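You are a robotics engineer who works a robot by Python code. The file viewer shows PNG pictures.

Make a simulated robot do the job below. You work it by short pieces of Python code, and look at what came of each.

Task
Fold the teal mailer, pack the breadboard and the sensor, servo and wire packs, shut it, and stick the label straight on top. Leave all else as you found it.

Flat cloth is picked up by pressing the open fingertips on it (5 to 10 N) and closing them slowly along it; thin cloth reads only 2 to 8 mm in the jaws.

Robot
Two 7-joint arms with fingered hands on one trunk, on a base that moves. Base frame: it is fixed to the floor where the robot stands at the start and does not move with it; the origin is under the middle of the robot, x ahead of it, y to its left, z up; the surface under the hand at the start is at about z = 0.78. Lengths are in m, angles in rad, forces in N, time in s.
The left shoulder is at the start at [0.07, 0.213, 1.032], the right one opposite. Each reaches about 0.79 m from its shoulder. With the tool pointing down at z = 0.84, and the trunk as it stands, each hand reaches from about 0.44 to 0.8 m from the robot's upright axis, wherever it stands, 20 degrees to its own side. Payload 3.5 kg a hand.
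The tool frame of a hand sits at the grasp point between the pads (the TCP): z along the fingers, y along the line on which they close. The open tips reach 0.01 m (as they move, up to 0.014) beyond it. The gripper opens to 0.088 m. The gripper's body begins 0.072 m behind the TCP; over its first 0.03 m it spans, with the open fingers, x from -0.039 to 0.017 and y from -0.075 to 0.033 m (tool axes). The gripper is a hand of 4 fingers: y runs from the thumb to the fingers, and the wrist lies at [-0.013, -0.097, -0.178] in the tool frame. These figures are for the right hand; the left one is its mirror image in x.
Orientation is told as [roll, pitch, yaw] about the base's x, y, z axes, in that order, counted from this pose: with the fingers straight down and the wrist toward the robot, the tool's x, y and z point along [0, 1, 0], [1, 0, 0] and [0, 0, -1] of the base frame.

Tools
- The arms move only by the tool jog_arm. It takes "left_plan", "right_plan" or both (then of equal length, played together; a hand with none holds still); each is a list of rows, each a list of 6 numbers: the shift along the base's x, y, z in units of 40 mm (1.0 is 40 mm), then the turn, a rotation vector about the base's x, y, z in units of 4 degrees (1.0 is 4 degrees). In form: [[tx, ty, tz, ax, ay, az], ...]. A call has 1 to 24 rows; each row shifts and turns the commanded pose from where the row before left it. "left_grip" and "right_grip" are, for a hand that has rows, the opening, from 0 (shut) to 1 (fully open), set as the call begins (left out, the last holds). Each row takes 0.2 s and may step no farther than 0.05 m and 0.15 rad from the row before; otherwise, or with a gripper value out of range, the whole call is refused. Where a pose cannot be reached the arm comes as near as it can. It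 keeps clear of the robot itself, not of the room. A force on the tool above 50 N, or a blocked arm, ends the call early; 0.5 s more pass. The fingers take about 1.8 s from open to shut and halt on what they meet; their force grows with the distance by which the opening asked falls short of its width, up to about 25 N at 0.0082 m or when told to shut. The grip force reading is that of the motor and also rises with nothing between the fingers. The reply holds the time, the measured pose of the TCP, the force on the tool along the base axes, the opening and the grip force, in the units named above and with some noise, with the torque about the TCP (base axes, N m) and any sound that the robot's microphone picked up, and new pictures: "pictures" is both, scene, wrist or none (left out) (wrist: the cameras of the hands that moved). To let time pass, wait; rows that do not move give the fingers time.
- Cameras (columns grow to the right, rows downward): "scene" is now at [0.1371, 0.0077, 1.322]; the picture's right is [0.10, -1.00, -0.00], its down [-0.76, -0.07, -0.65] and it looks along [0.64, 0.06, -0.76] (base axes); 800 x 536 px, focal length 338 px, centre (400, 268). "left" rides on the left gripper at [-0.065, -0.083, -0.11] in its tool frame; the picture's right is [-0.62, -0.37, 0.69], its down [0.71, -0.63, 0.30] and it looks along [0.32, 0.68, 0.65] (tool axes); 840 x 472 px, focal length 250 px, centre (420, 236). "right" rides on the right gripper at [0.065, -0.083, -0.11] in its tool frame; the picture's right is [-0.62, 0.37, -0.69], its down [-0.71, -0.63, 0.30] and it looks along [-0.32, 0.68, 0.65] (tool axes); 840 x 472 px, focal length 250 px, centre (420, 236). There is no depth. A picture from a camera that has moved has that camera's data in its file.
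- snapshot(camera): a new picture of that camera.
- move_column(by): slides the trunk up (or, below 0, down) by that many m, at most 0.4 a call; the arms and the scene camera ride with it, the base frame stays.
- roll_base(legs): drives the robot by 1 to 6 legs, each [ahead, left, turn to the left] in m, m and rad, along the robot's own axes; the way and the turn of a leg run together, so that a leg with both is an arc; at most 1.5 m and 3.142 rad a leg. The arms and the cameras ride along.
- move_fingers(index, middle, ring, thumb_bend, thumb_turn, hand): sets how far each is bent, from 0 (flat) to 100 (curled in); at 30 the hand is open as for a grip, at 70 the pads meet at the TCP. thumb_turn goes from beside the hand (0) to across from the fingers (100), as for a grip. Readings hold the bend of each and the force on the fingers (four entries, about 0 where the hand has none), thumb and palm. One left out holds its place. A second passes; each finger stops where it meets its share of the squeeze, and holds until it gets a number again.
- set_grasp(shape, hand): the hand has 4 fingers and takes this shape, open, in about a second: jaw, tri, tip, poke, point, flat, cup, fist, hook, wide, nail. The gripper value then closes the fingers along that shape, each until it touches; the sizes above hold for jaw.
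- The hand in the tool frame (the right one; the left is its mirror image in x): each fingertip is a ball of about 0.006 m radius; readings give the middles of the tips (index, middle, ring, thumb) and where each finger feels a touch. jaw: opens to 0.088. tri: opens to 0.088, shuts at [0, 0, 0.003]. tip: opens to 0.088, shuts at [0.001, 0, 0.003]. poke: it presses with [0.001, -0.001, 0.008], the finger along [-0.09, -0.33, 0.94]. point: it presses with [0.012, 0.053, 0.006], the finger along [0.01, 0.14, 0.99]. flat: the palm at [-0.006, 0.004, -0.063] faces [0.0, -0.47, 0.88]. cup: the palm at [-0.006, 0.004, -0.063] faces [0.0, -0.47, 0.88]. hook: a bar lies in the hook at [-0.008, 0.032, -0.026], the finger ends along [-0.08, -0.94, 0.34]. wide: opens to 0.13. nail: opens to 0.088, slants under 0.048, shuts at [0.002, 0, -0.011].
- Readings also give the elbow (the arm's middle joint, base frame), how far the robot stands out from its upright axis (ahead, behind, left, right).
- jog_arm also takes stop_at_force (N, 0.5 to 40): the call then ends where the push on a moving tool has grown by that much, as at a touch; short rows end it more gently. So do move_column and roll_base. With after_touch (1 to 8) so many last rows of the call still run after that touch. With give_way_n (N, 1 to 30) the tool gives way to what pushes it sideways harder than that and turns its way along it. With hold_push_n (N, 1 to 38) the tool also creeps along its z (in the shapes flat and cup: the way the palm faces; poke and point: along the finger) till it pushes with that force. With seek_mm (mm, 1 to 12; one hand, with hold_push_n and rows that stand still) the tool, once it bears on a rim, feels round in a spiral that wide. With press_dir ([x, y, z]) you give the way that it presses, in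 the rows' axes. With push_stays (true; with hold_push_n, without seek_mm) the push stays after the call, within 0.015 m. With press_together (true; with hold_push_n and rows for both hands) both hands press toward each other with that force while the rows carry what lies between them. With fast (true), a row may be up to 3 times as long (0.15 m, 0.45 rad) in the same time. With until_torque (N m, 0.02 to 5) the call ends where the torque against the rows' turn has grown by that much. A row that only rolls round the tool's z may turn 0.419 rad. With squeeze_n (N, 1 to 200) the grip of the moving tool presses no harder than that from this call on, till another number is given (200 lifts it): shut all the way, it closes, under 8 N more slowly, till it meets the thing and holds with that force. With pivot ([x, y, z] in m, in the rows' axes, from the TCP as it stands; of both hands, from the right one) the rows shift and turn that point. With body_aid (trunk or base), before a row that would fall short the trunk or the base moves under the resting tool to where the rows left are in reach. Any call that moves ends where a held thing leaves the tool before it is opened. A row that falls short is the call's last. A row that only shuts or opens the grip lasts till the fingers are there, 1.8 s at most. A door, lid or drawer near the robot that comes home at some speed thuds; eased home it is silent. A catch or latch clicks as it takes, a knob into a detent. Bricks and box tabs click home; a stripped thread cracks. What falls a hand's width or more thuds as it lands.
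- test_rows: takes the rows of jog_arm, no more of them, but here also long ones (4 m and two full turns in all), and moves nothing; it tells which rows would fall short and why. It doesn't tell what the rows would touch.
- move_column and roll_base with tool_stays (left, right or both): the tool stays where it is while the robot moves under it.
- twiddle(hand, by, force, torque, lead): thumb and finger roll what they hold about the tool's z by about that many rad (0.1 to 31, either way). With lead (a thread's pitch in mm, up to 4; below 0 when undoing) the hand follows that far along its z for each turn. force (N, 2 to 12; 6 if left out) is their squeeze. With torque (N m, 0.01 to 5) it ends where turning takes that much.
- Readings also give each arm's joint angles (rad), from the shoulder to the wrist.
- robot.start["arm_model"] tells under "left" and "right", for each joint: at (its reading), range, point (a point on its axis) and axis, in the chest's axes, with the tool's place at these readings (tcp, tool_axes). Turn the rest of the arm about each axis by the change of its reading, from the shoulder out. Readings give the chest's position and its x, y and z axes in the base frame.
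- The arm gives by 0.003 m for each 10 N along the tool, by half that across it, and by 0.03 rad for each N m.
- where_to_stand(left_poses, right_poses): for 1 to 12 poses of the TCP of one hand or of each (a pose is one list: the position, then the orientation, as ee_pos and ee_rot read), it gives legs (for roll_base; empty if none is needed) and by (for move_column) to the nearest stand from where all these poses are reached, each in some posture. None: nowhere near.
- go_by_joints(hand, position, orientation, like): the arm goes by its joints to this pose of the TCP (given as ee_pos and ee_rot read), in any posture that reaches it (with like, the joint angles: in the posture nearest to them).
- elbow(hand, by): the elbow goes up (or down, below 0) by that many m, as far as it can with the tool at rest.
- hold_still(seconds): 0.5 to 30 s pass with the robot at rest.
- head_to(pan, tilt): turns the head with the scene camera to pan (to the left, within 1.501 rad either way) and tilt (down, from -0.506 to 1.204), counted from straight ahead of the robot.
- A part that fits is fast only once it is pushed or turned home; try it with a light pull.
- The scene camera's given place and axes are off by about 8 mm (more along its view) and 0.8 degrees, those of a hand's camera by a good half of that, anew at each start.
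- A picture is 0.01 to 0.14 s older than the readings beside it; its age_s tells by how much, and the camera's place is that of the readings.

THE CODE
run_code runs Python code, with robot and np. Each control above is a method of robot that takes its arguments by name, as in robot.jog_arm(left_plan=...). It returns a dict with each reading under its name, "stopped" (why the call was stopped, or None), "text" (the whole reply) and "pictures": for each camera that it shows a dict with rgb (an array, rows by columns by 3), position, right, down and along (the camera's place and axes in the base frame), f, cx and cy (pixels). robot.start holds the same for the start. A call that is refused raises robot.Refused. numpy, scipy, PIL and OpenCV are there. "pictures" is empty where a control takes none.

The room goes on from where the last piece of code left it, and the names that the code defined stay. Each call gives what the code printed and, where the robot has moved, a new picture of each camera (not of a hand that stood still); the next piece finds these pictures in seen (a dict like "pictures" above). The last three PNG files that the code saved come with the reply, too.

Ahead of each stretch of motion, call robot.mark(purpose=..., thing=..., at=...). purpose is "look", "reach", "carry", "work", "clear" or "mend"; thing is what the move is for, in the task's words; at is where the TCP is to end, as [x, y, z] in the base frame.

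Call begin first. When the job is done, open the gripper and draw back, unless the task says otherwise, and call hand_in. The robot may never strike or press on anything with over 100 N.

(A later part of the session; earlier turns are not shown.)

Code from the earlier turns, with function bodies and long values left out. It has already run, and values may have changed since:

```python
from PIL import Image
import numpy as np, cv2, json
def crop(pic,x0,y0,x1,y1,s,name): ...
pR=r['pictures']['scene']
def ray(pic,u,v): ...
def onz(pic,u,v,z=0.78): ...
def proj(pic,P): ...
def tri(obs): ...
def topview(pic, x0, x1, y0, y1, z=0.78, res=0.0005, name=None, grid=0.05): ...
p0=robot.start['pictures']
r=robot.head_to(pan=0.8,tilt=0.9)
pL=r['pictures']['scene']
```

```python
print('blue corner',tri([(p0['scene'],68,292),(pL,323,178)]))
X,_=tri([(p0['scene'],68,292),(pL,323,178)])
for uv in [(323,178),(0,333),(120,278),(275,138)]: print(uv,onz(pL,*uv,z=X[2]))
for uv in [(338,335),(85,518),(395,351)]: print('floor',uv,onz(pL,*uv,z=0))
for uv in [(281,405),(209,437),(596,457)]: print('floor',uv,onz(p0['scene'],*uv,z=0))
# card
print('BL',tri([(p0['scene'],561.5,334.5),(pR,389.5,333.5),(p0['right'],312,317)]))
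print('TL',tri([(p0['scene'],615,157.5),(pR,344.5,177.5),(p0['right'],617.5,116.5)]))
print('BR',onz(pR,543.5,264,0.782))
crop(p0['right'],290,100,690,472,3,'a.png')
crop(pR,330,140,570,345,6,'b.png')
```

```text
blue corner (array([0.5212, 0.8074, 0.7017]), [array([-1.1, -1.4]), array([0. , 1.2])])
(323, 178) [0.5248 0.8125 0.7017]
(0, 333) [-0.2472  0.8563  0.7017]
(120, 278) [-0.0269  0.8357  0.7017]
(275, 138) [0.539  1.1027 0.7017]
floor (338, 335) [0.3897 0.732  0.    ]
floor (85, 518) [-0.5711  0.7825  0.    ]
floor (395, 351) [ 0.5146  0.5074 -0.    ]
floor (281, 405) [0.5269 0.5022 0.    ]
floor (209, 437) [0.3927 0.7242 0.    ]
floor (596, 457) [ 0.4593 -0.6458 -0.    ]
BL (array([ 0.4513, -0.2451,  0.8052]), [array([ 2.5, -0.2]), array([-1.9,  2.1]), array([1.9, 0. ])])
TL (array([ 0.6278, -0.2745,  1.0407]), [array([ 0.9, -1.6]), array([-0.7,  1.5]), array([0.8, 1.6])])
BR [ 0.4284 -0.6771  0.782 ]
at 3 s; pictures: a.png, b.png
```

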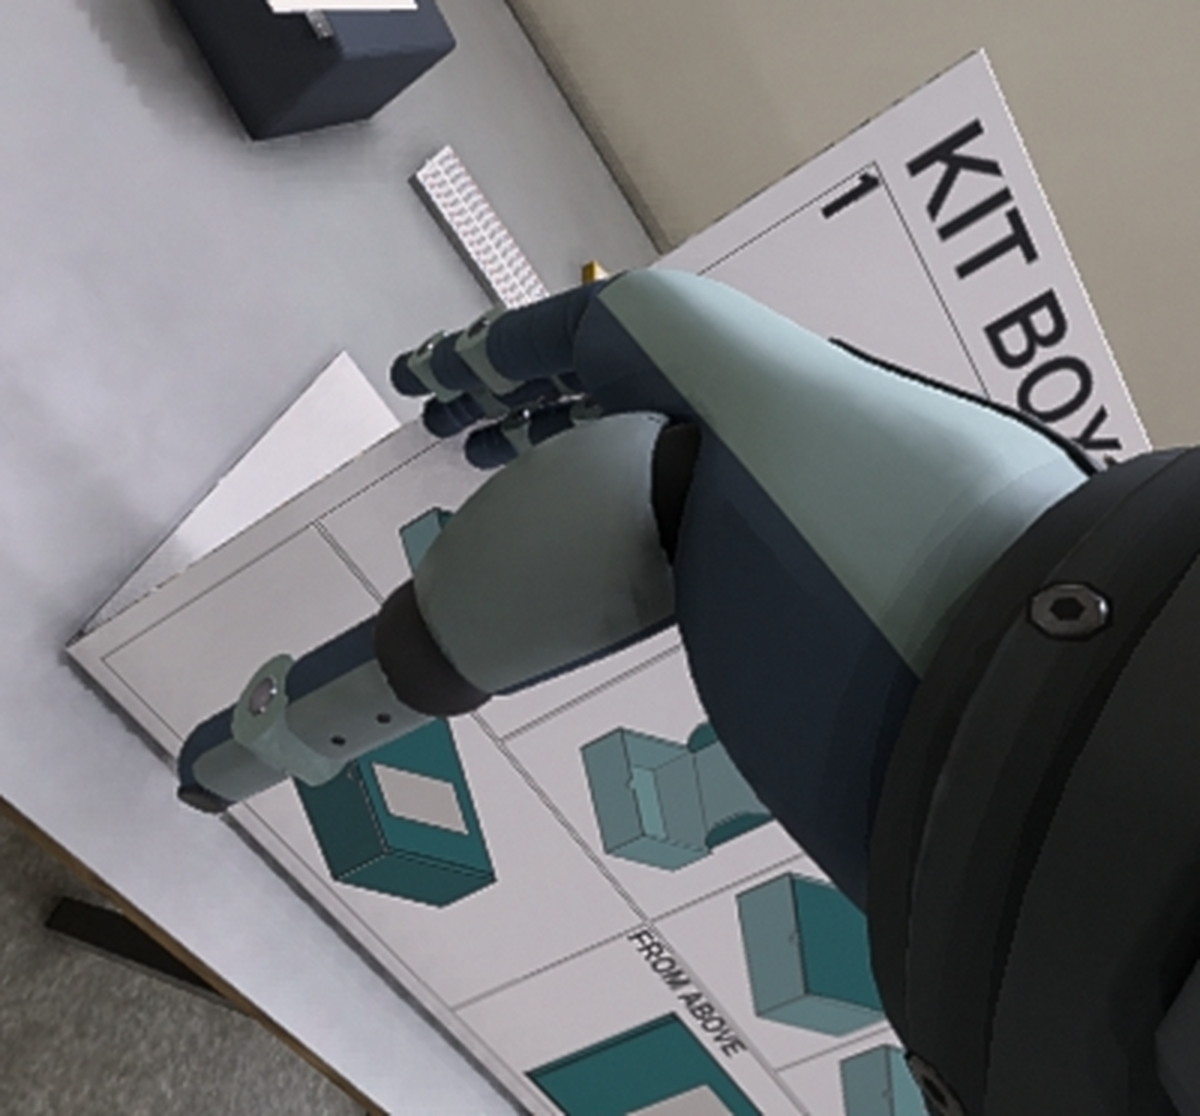

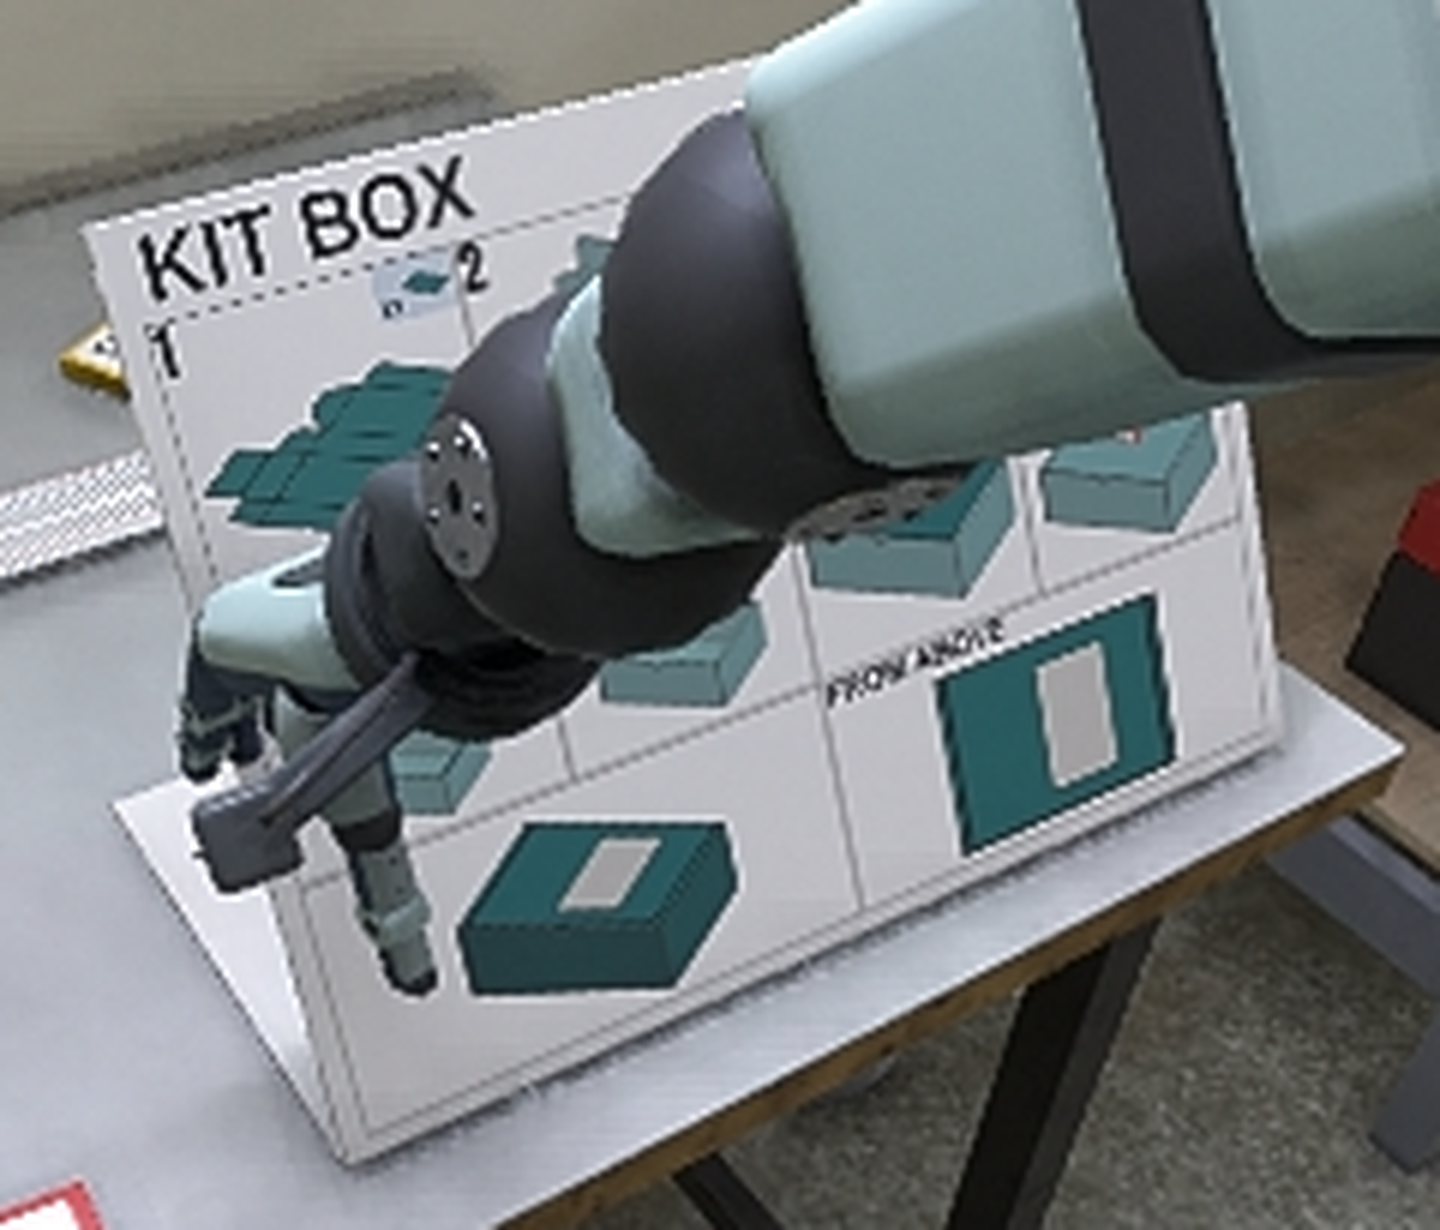

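```python
from scipy.spatial.transform import Rotation as Rot
from scipy.optimize import least_squares
AM=robot.start['arm_model']
R0=np.array([[0,1,0],[1,0,0],[0,0,-1]],float).T
def rpy2R(r): return Rot.from_euler('xyz',r).as_matrix()@R0
def R2rpy(R): return Rot.from_matrix(R@R0.T).as_euler('xyz')
def fk(h,q,allp=False):
    m=AM[h];R=np.eye(3);t=np.zeros(3);pts=[];axs=[]
    for i in range(7):
        a=np.array(m['axis'][i]);a/=np.linalg.norm(a);p=np.array(m['point'][i])
        pts.append(R@p+t);axs.append(R@a)
        Ri=Rot.from_rotvec(a*(q[i]-m['at'][i])).as_matrix()
        t=R@(p-Ri@p)+t;R=R@Ri
    P=R@np.array(m['tcp'])+t;RR=R@np.array(m['tool_axes']).T
    return (P,RR,np.array(pts),np.array(axs)) if allp else (P,RR)
for h in ['left','right']:
    P,RR,pts,axs=fk(h,np.zeros(7),True);print(h,P,'\n',RR,'\n',pts,'\n',axs)
# matching features between rectified views
views={'s0':p0['scene'],'sR':pR,'sL':pL,'l':p0['left'],'r':p0['right']}
X0,X1,Y0,Y1,RES=0.35,1.0,-0.25,0.65,0.0005
rect={k:topview(v,X0,X1,Y0,Y1,res=RES,grid=0) for k,v in views.items()}
topview(p0['right'],0.35,0.95,-0.3,0.37,name='a.png')
topview(pL,0.35,0.98,-0.05,0.62,name='b.png')
```

```text
left [ 0.0399  0.2003 -0.7892] 
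 [[-0.      0.8003 -0.5997]
 [ 1.     -0.0002 -0.0004]
 [-0.0004 -0.5997 -0.8003]] 
 [[ 0.0674  0.1457  0.0003]
 [ 0.0674  0.2132  0.0003]
 [ 0.0676  0.2131 -0.0882]
 [ 0.0393  0.2131 -0.2949]
 [ 0.0688  0.2129 -0.5164]
 [ 0.069   0.2129 -0.5888]
 [ 0.0692  0.2129 -0.6438]] 
 [[ 0.     -1.      0.0003]
 [ 1.      0.      0.0025]
 [-0.0025  0.0004  1.    ]
 [-0.0001  1.     -0.0004]
 [ 1.      0.0002  0.0026]
 [ 0.0001 -1.      0.0004]
 [-0.0027  0.0004  1.    ]]
right [ 0.0397 -0.2003 -0.7889] 
 [[-0.      0.8002 -0.5997]
 [ 1.     -0.0003 -0.0004]
 [-0.0005 -0.5997 -0.8002]] 
 [[ 0.0674 -0.1451  0.0004]
 [ 0.0674 -0.2126  0.0004]
 [ 0.0676 -0.2126 -0.0881]
 [ 0.0392 -0.2128 -0.2947]
 [ 0.0686 -0.2129 -0.5162]
 [ 0.0688 -0.2129 -0.5885]
 [ 0.069  -0.2129 -0.6435]] 
 [[ 0.     -1.      0.0003]
 [-1.     -0.     -0.0025]
 [ 0.0025 -0.0004 -1.    ]
 [ 0.      1.     -0.0004]
 [-1.     -0.     -0.0026]
 [-0.     -1.      0.0005]
 [ 0.0026 -0.0005 -1.    ]]
at 3 s; pictures: a.png, b.png
```

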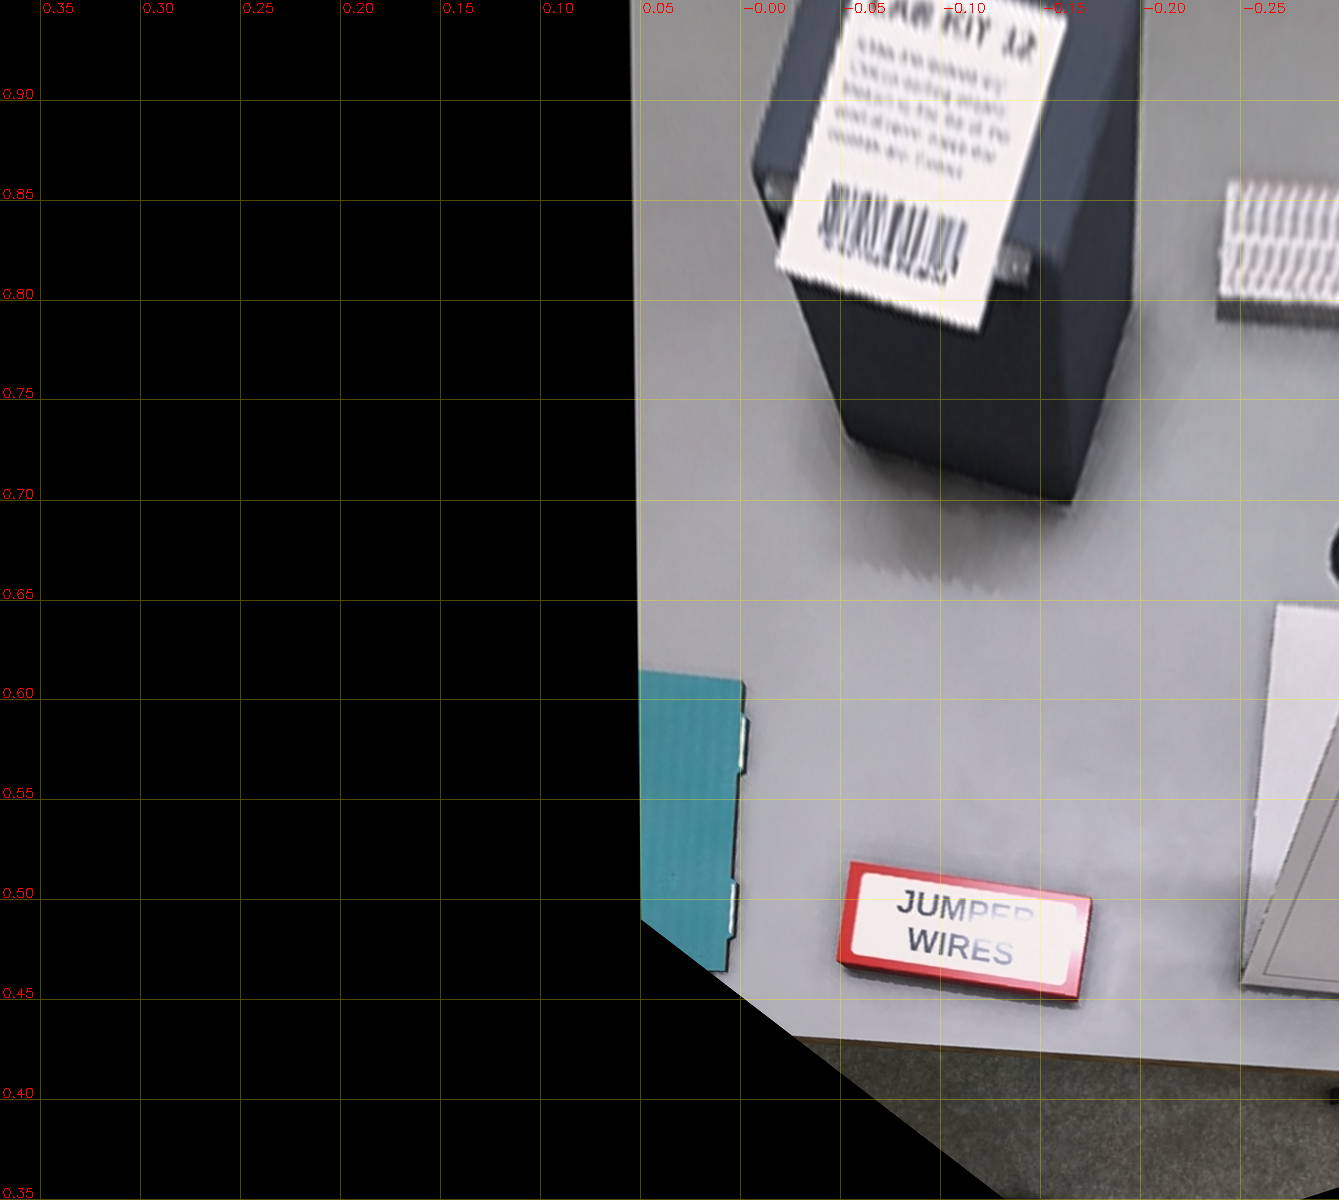

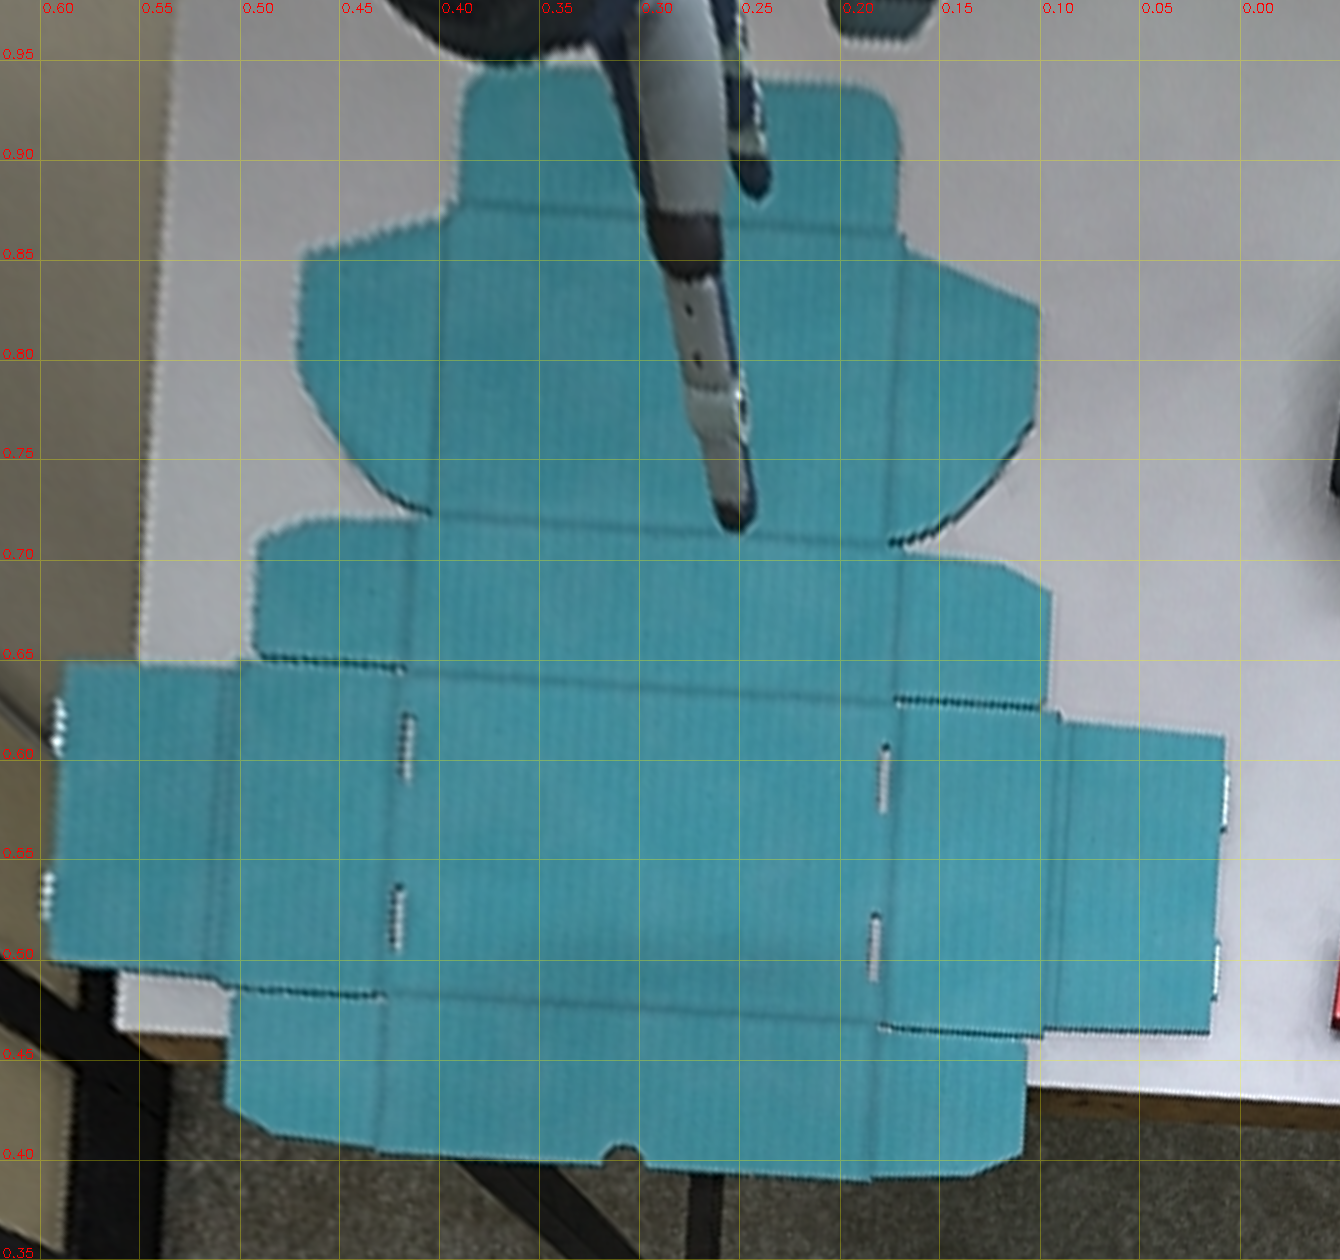

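```python
LIM={h:np.array(AM[h]['range']) for h in AM}
def _rv(a,t):
    K=np.array([[0,-a[2],a[1]],[a[2],0,-a[0]],[-a[1],a[0],0]]);return np.eye(3)+np.sin(t)*K+(1-np.cos(t))*K@K
_AX={h:[np.array(a)/np.linalg.norm(a) for a in AM[h]['axis']] for h in AM};_PT={h:np.array(AM[h]['point']) for h in AM}
def fk(h,q,allp=False):
    m=AM[h];R=np.eye(3);t=np.zeros(3);pts=[];axs=[]
    for i in range(7):
        a=_AX[h][i];p=_PT[h][i]
        pts.append(R@p+t);axs.append(R@a)
        Ri=_rv(a,q[i]-m['at'][i]);t=R@(p-Ri@p)+t;R=R@Ri
    P=R@np.array(m['tcp'])+t;RR=R@np.array(m['tool_axes']).T
    return (P,RR,np.array(pts),np.array(axs)) if allp else (P,RR)
def ik(h,P,R,q0,it=150,center=0.3):
    q=np.array(q0,float);lo,hi=LIM[h].T
    for k in range(it):
        p,r,pts,axs=fk(h,q,True)
        e=np.r_[P-p,0.3*Rot.from_matrix(R@r.T).as_rotvec()]
        J=np.vstack([np.cross(axs,p-pts).T,0.3*axs.T])
        Jp=J.T@np.linalg.inv(J@J.T+1e-4*np.eye(6))
        g=np.clip(0.5-(q-lo),0,None)-np.clip(0.5-(hi-q),0,None)
        dq=Jp@e+(center*(np.eye(7)-Jp@J)@g if k<it-15 else 0)
        n=np.abs(dq).max()
        if n>0.2:dq*=0.2/n
        q=np.clip(q+dq,lo,hi)
        if n<1e-4:break
    return q,np.linalg.norm(e),min((q-lo).min(),(hi-q).min())
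def Rz(a): return Rot.from_euler('z',a).as_matrix()
def ori(yaw,pitch=0,roll=0):
    # degrees: pitch>0 tips the fingers forward (toward their own +y), roll about the hand's forward axis
    return Rot.from_euler('z',yaw,degrees=True).as_matrix()@Rot.from_euler('x',roll,degrees=True).as_matrix()@Rot.from_euler('y',-pitch,degrees=True).as_matrix()@R0
qs={h:np.array(robot.start[h+'_joint angles']) for h in AM}
TH=np.radians(-3.3)
def evalstand(B,stand,zc,poses):
    out=[]
    for name,h,tip,tt,R in poses:
        Pw=np.r_[B,0.782]+Rz(TH)@np.array(tip);Rw=Rz(TH)@R;Pw=Pw-Rw@np.array(tt)
        Rc=Rz(stand[2]);Pc=Rc.T@(Pw-np.array([stand[0],stand[1],zc]))
        q,e,m=ik(h,Pc,Rc.T@Rw,qs[h])
        out.append('%s:%s'%(name,'%.2f'%m if e<2e-3 else 'X%.0f'%(e*1000)))
    return ' '.join(out)
FT=[0,0.088,-0.017]
poses=[('hold','right',[-0.025,-0.03,0.01],[0,0,0],ori(20,10)),
('flap45','left',[0.25,0.165,-0.015],FT,ori(-45,5)),
('flap70','left',[0.25,0.165,-0.015],FT,ori(-70,5)),
('lid90','left',[0.09,0.14,0.17],FT,ori(-90,5)),
('lid125','left',[-0.01,0.14,0.15],FT,ori(-90,5)),
('ear','left',[0.1,0.17,0.04],FT,ori(-90,0)),
('hold90','right',[0.02,-0.02,0.01],[0,0,0],ori(85,0)),
('front','left',[-0.14,0.05,-0.015],FT,ori(-45,0)),
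('pinchL','left',[0,0.118,0.03],[0,0,0],ori(-90,0)),
('pinchR','right',[0,-0.118,0.03],[0,0,0],ori(90,0)),
('sideR','right',[-0.07,-0.2,-0.015],FT,ori(40,0))]
for B in [(0.51,0.40)]:
  for sx in [0.0,0.07,0.13]:
    for zc in [1.03,1.15,1.27]:
        print(B,sx,zc,evalstand(B,(sx,0.39,TH),zc,poses))
```

```text
(0.51, 0.4) 0.0 1.03 hold:0.48 flap45:0.35 flap70:X71 lid90:0.49 lid125:0.53 ear:0.47 hold90:0.49 front:X66 pinchL:0.75 pinchR:0.63 sideR:0.12
(0.51, 0.4) 0.0 1.15 hold:0.50 flap45:X31 flap70:X102 lid90:0.62 lid125:0.82 ear:X14 hold90:0.48 front:0.19 pinchL:0.75 pinchR:0.58 sideR:0.38
(0.51, 0.4) 0.0 1.27 hold:0.50 flap45:X81 flap70:X147 lid90:0.20 lid125:0.95 ear:X53 hold90:0.39 front:0.63 pinchL:0.69 pinchR:0.53 sideR:0.80
(0.51, 0.4) 0.07 1.03 hold:0.24 flap45:0.91 flap70:X12 lid90:0.62 lid125:0.33 ear:0.89 hold90:0.50 front:X232 pinchL:0.59 pinchR:0.61 sideR:X54
(0.51, 0.4) 0.07 1.15 hold:0.46 flap45:0.73 flap70:X42 lid90:0.87 lid125:0.60 ear:0.94 hold90:0.50 front:0.04 pinchL:0.75 pinchR:0.64 sideR:0.21
(0.51, 0.4) 0.07 1.27 hold:0.50 flap45:X30 flap70:X93 lid90:0.94 lid125:0.92 ear:0.33 hold90:0.49 front:0.51 pinchL:0.74 pinchR:0.58 sideR:0.64
(0.51, 0.4) 0.13 1.03 hold:0.05 flap45:0.90 flap70:0.88 lid90:0.38 lid125:0.29 ear:0.67 hold90:0.50 front:X445 pinchL:0.35 pinchR:0.35 sideR:X152
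(0.51, 0.4) 0.13 1.15 hold:0.16 flap45:0.93 flap70:0.45 lid90:0.66 lid125:0.46 ear:1.01 hold90:0.50 front:X19 pinchL:0.50 pinchR:0.50 sideR:0.09
(0.51, 0.4) 0.13 1.27 hold:0.47 flap45:0.50 flap70:X47 lid90:1.02 lid125:0.67 ear:0.92 hold90:0.50 front:0.47 pinchL:0.81 pinchR:0.64 sideR:0.56
at 3 s; pictures: none, as the robot has not moved
```

```python
robot.mark(purpose="reach", thing="teal mailer", at=[0.56,0.13,1.07])
r=robot.move_column(by=0.15)
r=robot.head_to(pan=-0.35,tilt=0.9)
pC=r['pictures']['scene']; pCr=robot.snapshot(camera='right')['pictures']['right']; pCl=robot.snapshot(camera='left')['pictures']['left']
rC=r
print(r['chest position'],r['right_ee_pos'],r['left_ee_pos'])
crop(pC,380,120,760,400,4,'a.png')
Image.fromarray(pCr['rgb']).resize((1680,944),Image.LANCZOS).save('b.png')
```

```text
[0.0044, -0.0003, 1.1815] [0.4639, -0.2478, 1.0737] [0.5269, 0.1671, 1.1453]
at 8 s; pictures: scene, right, left, a.png, b.png
```

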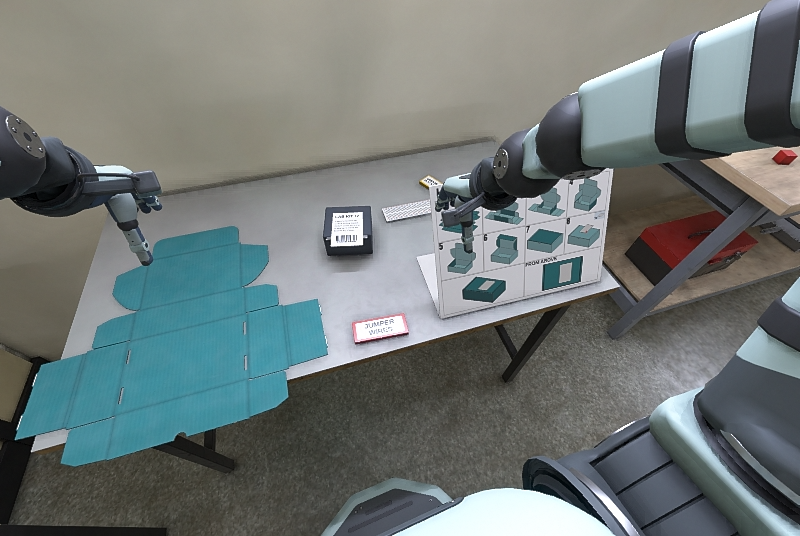

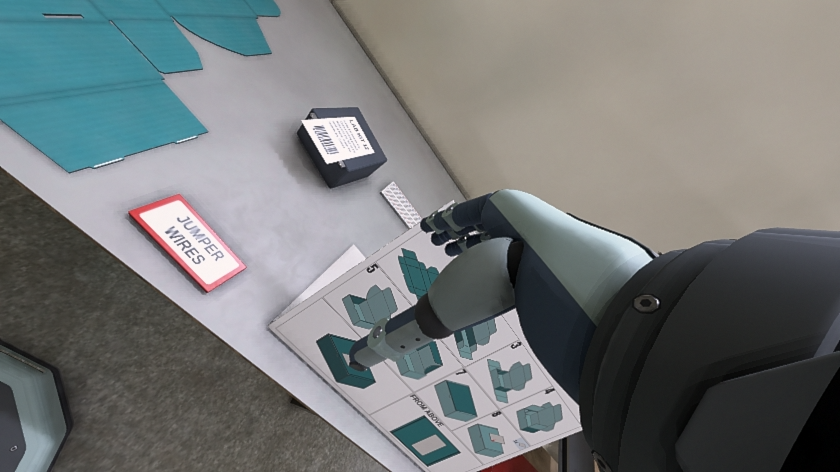

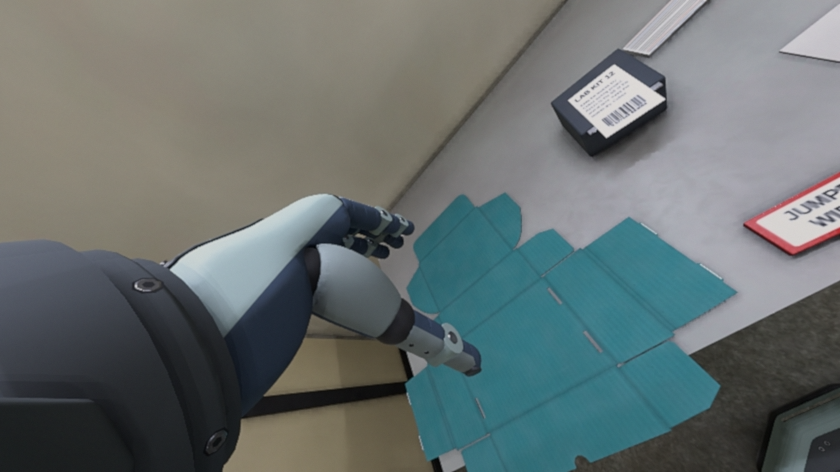

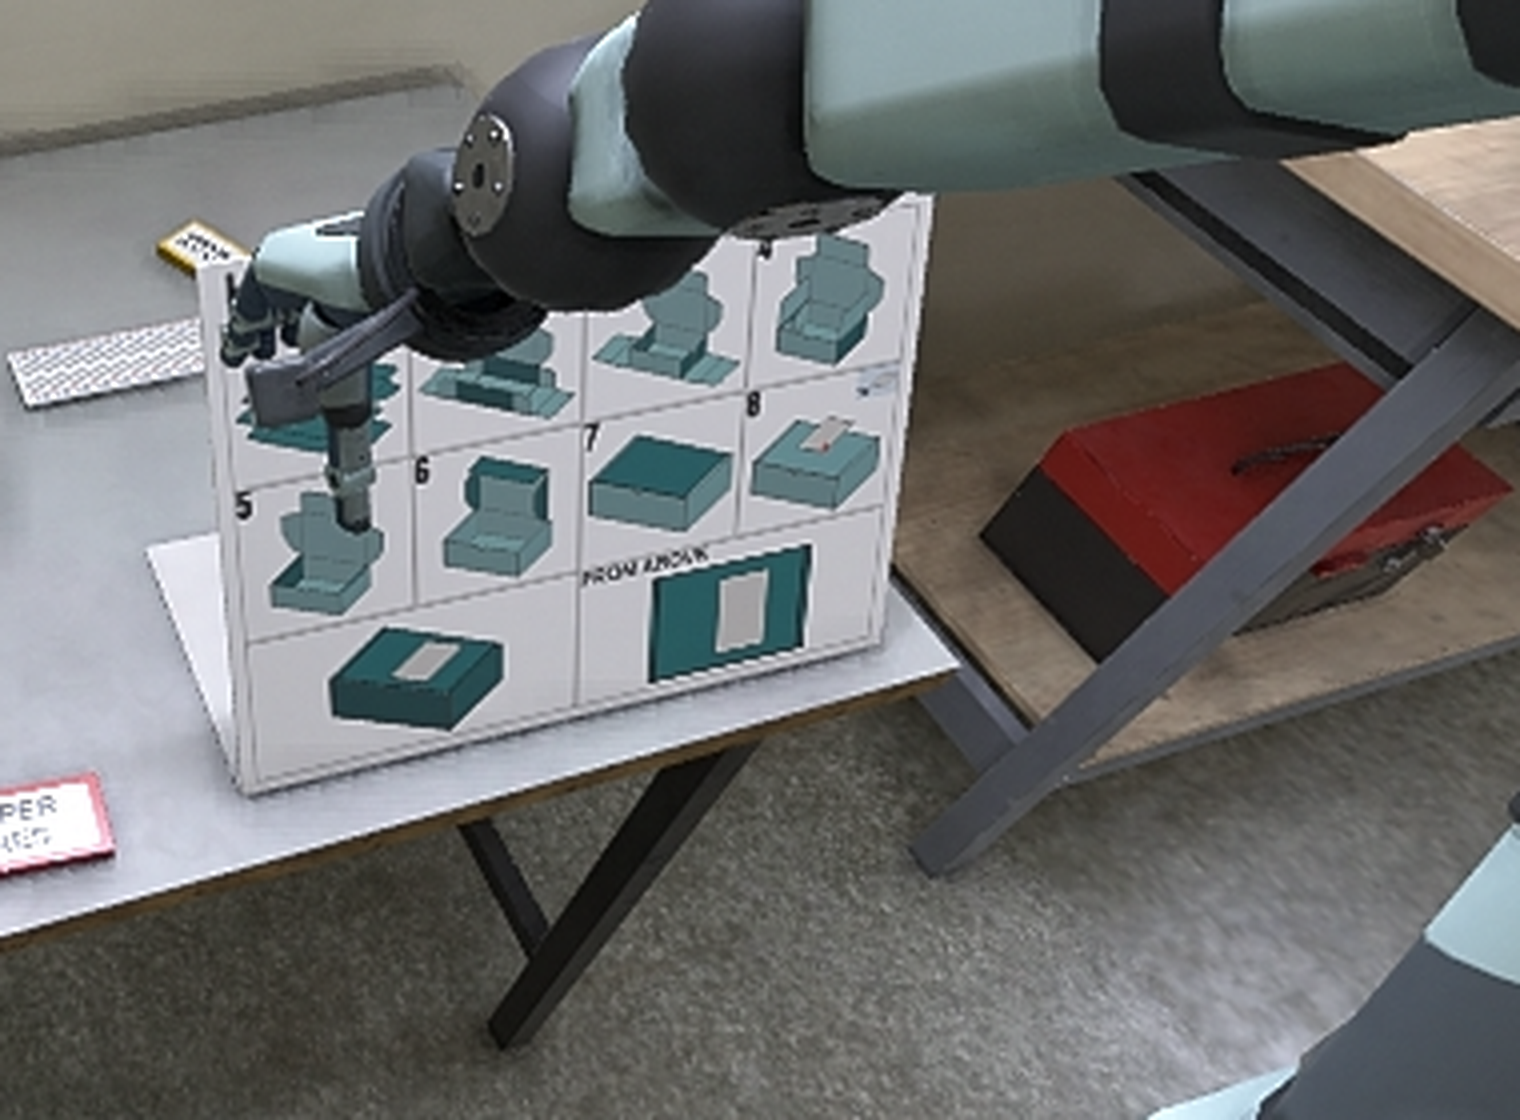

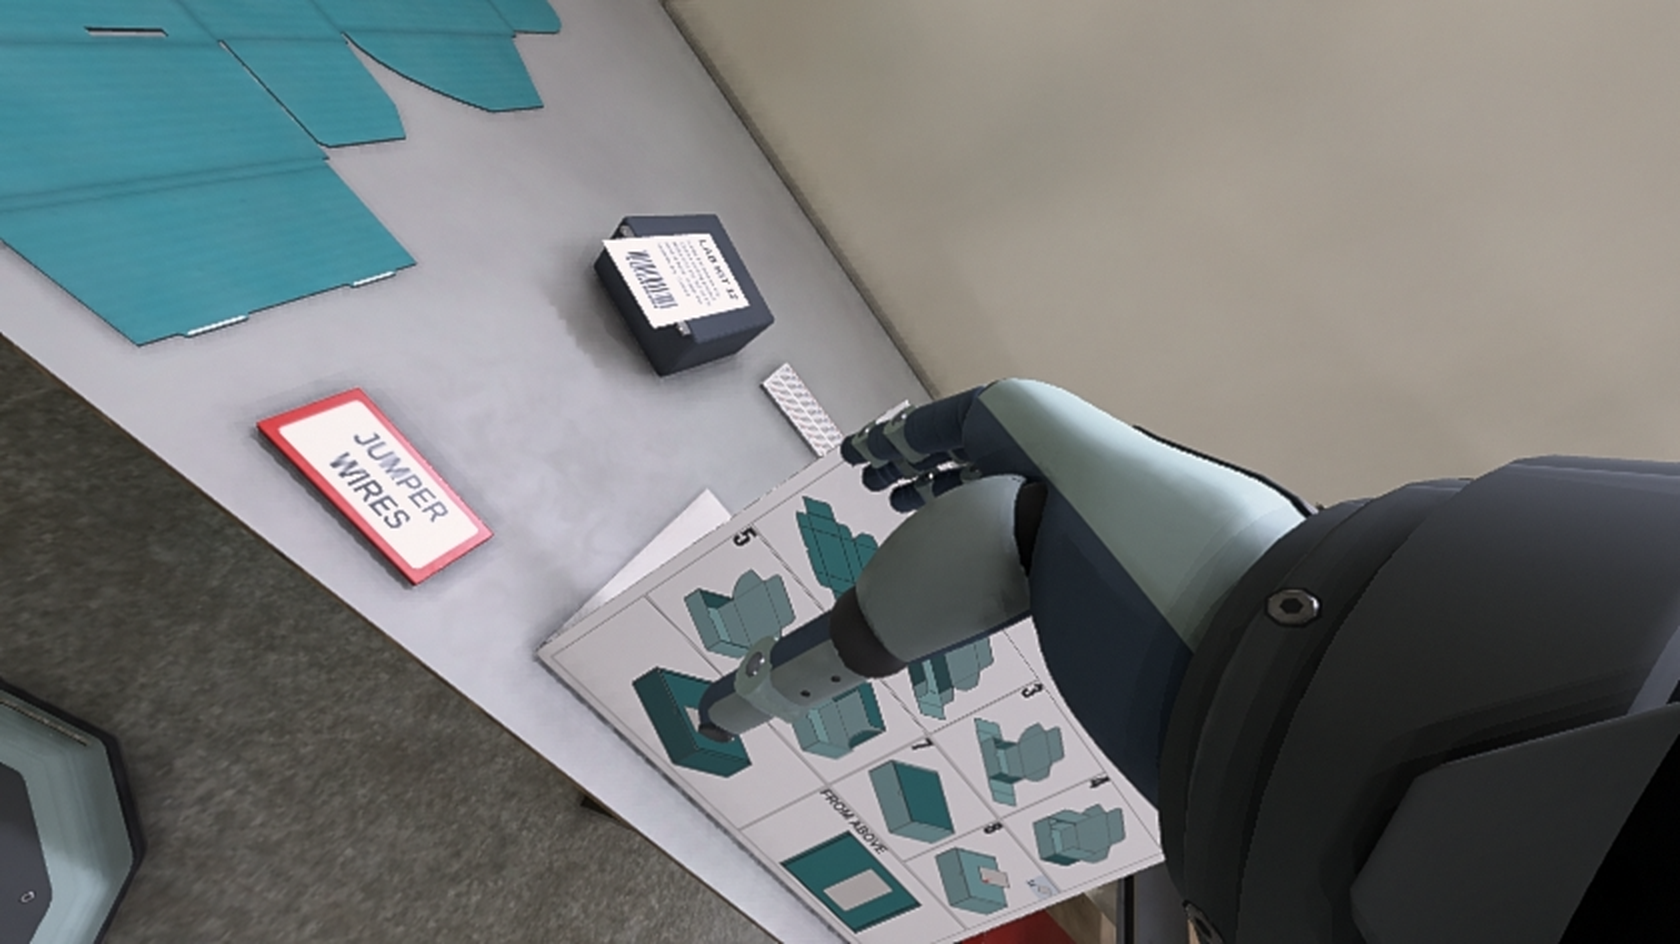

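```python
robot.mark(purpose="reach", thing="teal mailer", at=[0.52,0.11,1.07])
r=robot.roll_base(legs=[[0.06,0.38,-0.058]])
print(r['stopped'],r['robot x, y, heading'],r['stands out'])
pD=r['pictures']['scene']; rD=r
crop(pD,380,100,800,400,3.6,'a.png')
```

```text
None [0.0682, 0.38, -0.052] [0.59, 0.265, 0.321, 0.361]
at 10 s; pictures: scene, right, left, a.png
```

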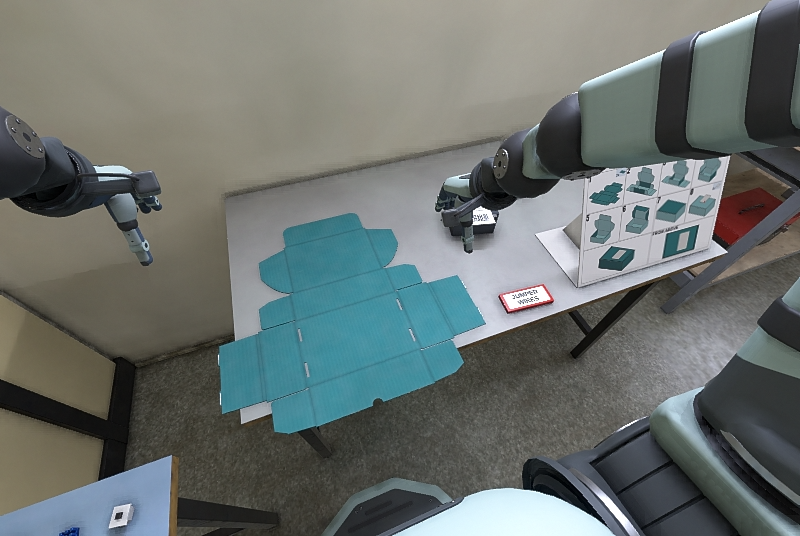

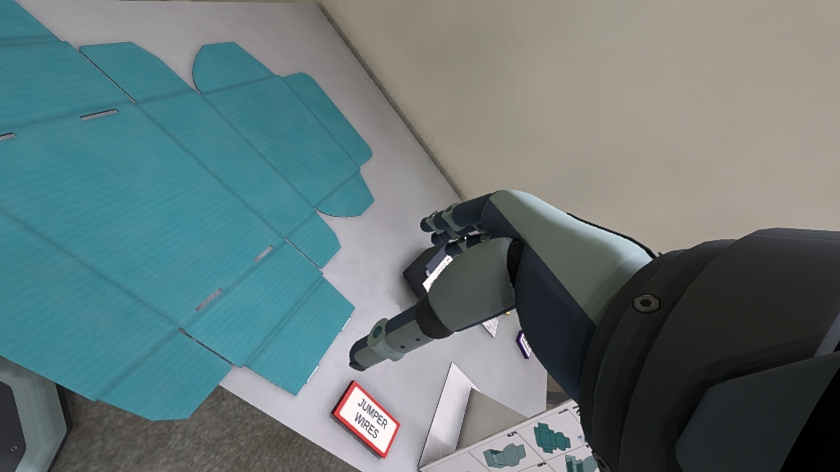

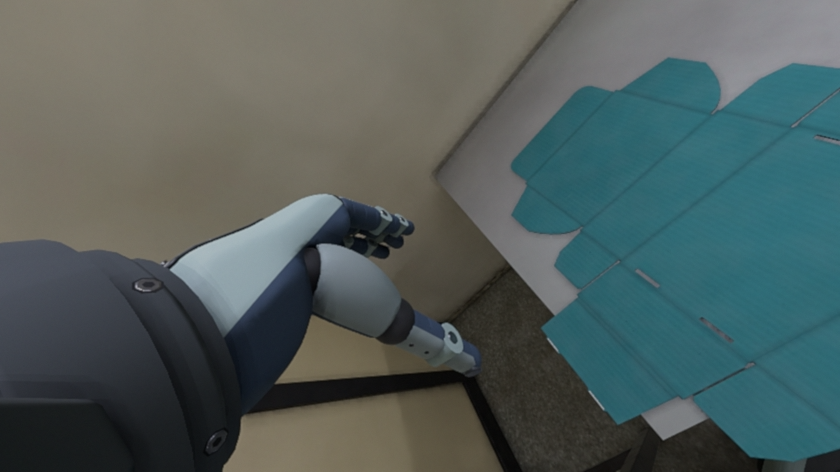

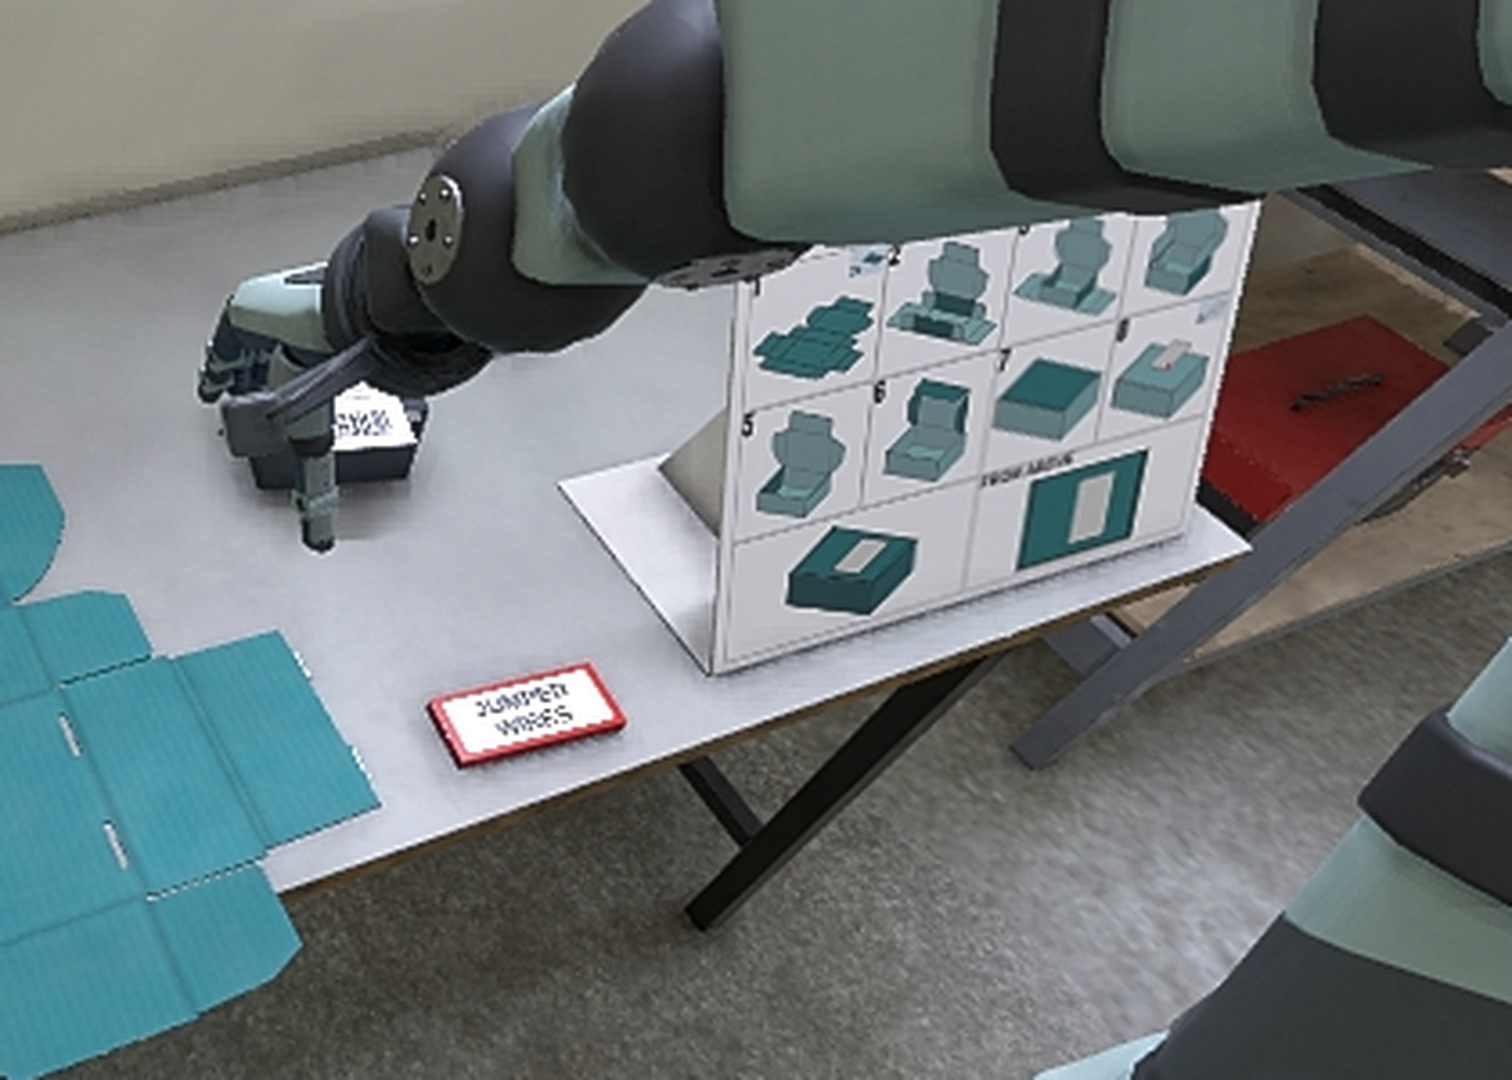

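```python
pDl=seen['left'];pDr=seen['right']
V=[('scene',p0['scene']),('scene',pR),('scene',pL),('scene',pC),('scene',pD),('left',p0['left']),('left',pCl),('left',pDl),('right',p0['right']),('right',pCr),('right',pDr)]
CAL={'scene':np.zeros(6),'left':np.zeros(6),'right':np.zeros(6)}
def cal(pic,cam,c=None):
    c=CAL[cam] if c is None else c
    M=np.array([pic['right'],pic['down'],pic['along']]).T
    u,s,vt=np.linalg.svd(M);M=u@vt
    M2=M@Rot.from_rotvec(c[3:]).as_matrix()
    q=dict(pic);q['position']=np.array(pic['position'])+M@c[:3];q['right'],q['down'],q['along']=M2.T
    return q
def teal(im):
    im=im.astype('f4');return ((im[...,1]+im[...,2])/2-im[...,0])/(im.mean(-1)+25)
def patch(pic,P,z,half,res=0.0005):
    return topview(pic,P[0]-half,P[0]+half+1e-6,P[1]-half,P[1]+half+1e-6,z=z,res=res,grid=0)
# features as seen in the rectified view sL
feat=[(0.606,0.416),(0.520,0.421),(0.591,0.177),(0.506,0.182),(0.611,0.007),(0.463,0.015),(0.498,0.595),(0.648,0.587),(0.825,0.100),(0.851,0.468),(0.69,0.10),(0.712,0.486),(0.400,0.308),(0.402,0.111),(0.423,0.503),(0.708,0.166),(0.725,0.412),(0.86,0.168),(0.875,0.393),(0.93,0.176),(0.938,0.383),(0.625,0.095),(0.652,0.495)]
def match(Z,first):
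    obs=[]
    ref=cal(pL,'scene')
    for fi,F in enumerate(feat):
        T=teal(patch(ref,F,Z,0.022))
        for vi,(cam,pic) in enumerate(V):
            pc=cal(pic,cam);uv=proj(pc,[F[0],F[1],Z]);H,W=pic['rgb'].shape[:2]
            if not(15<uv[0]<W-15 and 15<uv[1]<H-15) or (np.array([F[0],F[1],Z])-pc['position'])@pc['along']<0: continue
            m=0.026 if first else 0.006
            S=teal(patch(pc,F,Z,0.022+m))
            c=cv2.matchTemplate(cv2.GaussianBlur(S,(0,0),2),cv2.GaussianBlur(T,(0,0),2),cv2.TM_CCOEFF_NORMED)
            _,mx,_,loc=cv2.minMaxLoc(c)
            if mx<0.93: continue
            off=(S.shape[0]-T.shape[0])/2
            P=[F[0]-(loc[1]-off)*0.0005,F[1]-(loc[0]-off)*0.0005,Z]
            obs.append((fi,vi,proj(pc,P)))
    return obs
def bundle(obs,Z):
    nf=len(feat)
    def f(x):
        cs={'scene':x[0:6],'left':x[6:12],'right':x[12:18]};z=x[18];F=x[19:].reshape(-1,2)
        pcs=[cal(p,c,cs[c]) for c,p in V]
        r=[(proj(pcs[vi],[F[fi,0],F[fi,1],z])-uv)/0.4 for fi,vi,uv in obs]
        pr=np.r_[x[0:3]/0.005,x[3:6]/0.008,x[6:9]/0.003,x[9:12]/0.005,x[12:15]/0.003,x[15:18]/0.005,(z-0.782)/0.005,(F-np.array(feat)).ravel()/0.05]
        return np.r_[np.concatenate(r),pr]
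    x0=np.r_[CAL['scene'],CAL['left'],CAL['right'],Z,np.ravel(feat)]
    s=least_squares(f,x0,loss='soft_l1',x_scale=0.001)
    return s
Z=0.782
for it in range(2):
    obs=match(Z,it==0);s=bundle(obs,Z);x=s.x
    CAL={'scene':x[0:6],'left':x[6:12],'right':x[12:18]};Z=x[18];feat=[tuple(a) for a in x[19:].reshape(-1,2)]
    res=s.fun[:2*len(obs)].reshape(-1,2)*0.4
    print(len(obs),CAL,Z)
    print([(vi,int(sum(o[1]==vi for o in obs)),round(float(np.sqrt((res[[o[1]==vi for o in obs]]**2).mean())),2)) for vi in range(len(V)) if any(o[1]==vi for o in obs)])
```

```text
170 {'scene': array([-0.0024,  0.0045,  0.0023, -0.0077,  0.0107, -0.0047]), 'left': array([-0.0018,  0.0009, -0.0043,  0.0015,  0.0106, -0.0018]), 'right': array([ 0.0026,  0.0028, -0.008 ,  0.0012, -0.001 , -0.0065])} 0.7830394714648004
[(0, 21, 0.24), (1, 11, 0.37), (2, 23, 0.36), (3, 22, 0.28), (4, 23, 0.22), (5, 14, 0.35), (6, 17, 0.69), (7, 15, 0.36), (8, 1, 0.19), (9, 5, 0.24), (10, 18, 0.17)]
173 {'scene': array([-0.0022,  0.0045,  0.0025, -0.0079,  0.0104, -0.0049]), 'left': array([-0.0016,  0.0007, -0.004 ,  0.0007,  0.0106, -0.0019]), 'right': array([ 0.0017,  0.0034, -0.0083,  0.003 ,  0.0007, -0.0065])} 0.7827879257596282
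[(0, 21, 0.24), (1, 11, 0.45), (2, 23, 0.35), (3, 22, 0.29), (4, 23, 0.22), (5, 14, 0.4), (6, 17, 0.66), (7, 15, 0.35), (8, 2, 1.33), (9, 7, 0.46), (10, 18, 0.21)]
at 10 s; pictures: none, as the robot has not moved
```

```python
def planeview(pic,O,U,Vv,u0,u1,v0,v1,res=0.0004,grid=0.02,name=None,im=None):
    # picture: up=+U, left=+V
    H=int((u1-u0)/res);W=int((v1-v0)/res)
    if im is None:
        X=u1-(np.arange(H)+.5)*res;Y=v1-(np.arange(W)+.5)*res
        XX,YY=np.meshgrid(X,Y,indexing='ij')
        q=np.array(O)+XX[...,None]*np.array(U)+YY[...,None]*np.array(Vv)-np.array(pic['position'])
        zz=q@np.array(pic['along'])
        u=pic['cx']+pic['f']*(q@np.array(pic['right']))/zz;v=pic['cy']+pic['f']*(q@np.array(pic['down']))/zz
        u[zz<=0]=-10
        im=cv2.remap(np.ascontiguousarray(pic['rgb']),(u-.5).astype('f4'),(v-.5).astype('f4'),cv2.INTER_CUBIC)
    if grid:
        ov=im.copy()
        xs=np.arange(np.ceil(u0/grid),np.floor(u1/grid)+1)*grid;ys=np.arange(np.ceil(v0/grid),np.floor(v1/grid)+1)*grid
        for x in xs: r=int((u1-x)/res);cv2.line(ov,(0,r),(W,r),(255,255,0),1)
        for y in ys: c=int((v1-y)/res);cv2.line(ov,(c,0),(c,H),(255,255,0),1)
        im=cv2.addWeighted(im,.75,ov,.25,0)
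        for x in xs: r=int((u1-x)/res);cv2.putText(im,'%d'%round(x*1000),(2,r-2),0,.42,(255,0,0),1)
        for y in ys: c=int((v1-y)/res);cv2.putText(im,'%d'%round(y*1000),(c+2,12),0,.42,(255,0,0),1)
    if name: Image.fromarray(im).save(name)
    return im
F=np.array(feat);print(F)
Bc=F[:4].mean(0);d=(F[0]+F[1]-F[2]-F[3]);TH=np.arctan2(-d[0],d[1]);print(Bc,np.degrees(TH))
BOX={'o':np.r_[Bc,Z],'th':TH}
def boxview(pic,u0,u1,v0,v1,z=0,**k):
    R=Rz(BOX['th']);return planeview(pic,BOX['o']+[0,0,z],R[:,0],R[:,1],u0,u1,v0,v1,**k)
ims=[boxview(cal(p,c),-0.18,0.40,-0.32,0.32,grid=0,res=0.00045).astype('f4') for c,p in [V[2],V[3],V[4]]]
boxview(None,-0.18,0.40,-0.32,0.32,res=0.00045,im=(sum(ims)/3).astype('u1'),name='a.png')
boxview(cal(pDr,'right'),-0.18,0.22,-0.32,0.14,res=0.0003,name='b.png')
```

```text
[[ 0.5974  0.4022]
 [ 0.5139  0.4071]
 [ 0.5857  0.1674]
 [ 0.5004  0.1724]
 [ 0.6045 -0.0011]
 [ 0.4588  0.0067]
 [ 0.491   0.5765]
 [ 0.6383  0.5698]
 [ 0.8162  0.0903]
 [ 0.837   0.4523]
 [ 0.6812  0.09  ]
 [ 0.7007  0.4698]
 [ 0.3946  0.2963]
 [ 0.3977  0.1027]
 [ 0.4164  0.4855]
 [ 0.7013  0.1631]
 [ 0.715   0.3967]
 [ 0.8502  0.1579]
 [ 0.862   0.3792]
 [ 0.9191  0.165 ]
 [ 0.9158  0.3708]
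 [ 0.6183  0.0859]
 [ 0.6427  0.4789]]
[0.5494 0.2873] -3.073455146336224
at 10 s; pictures: a.png, b.png
```

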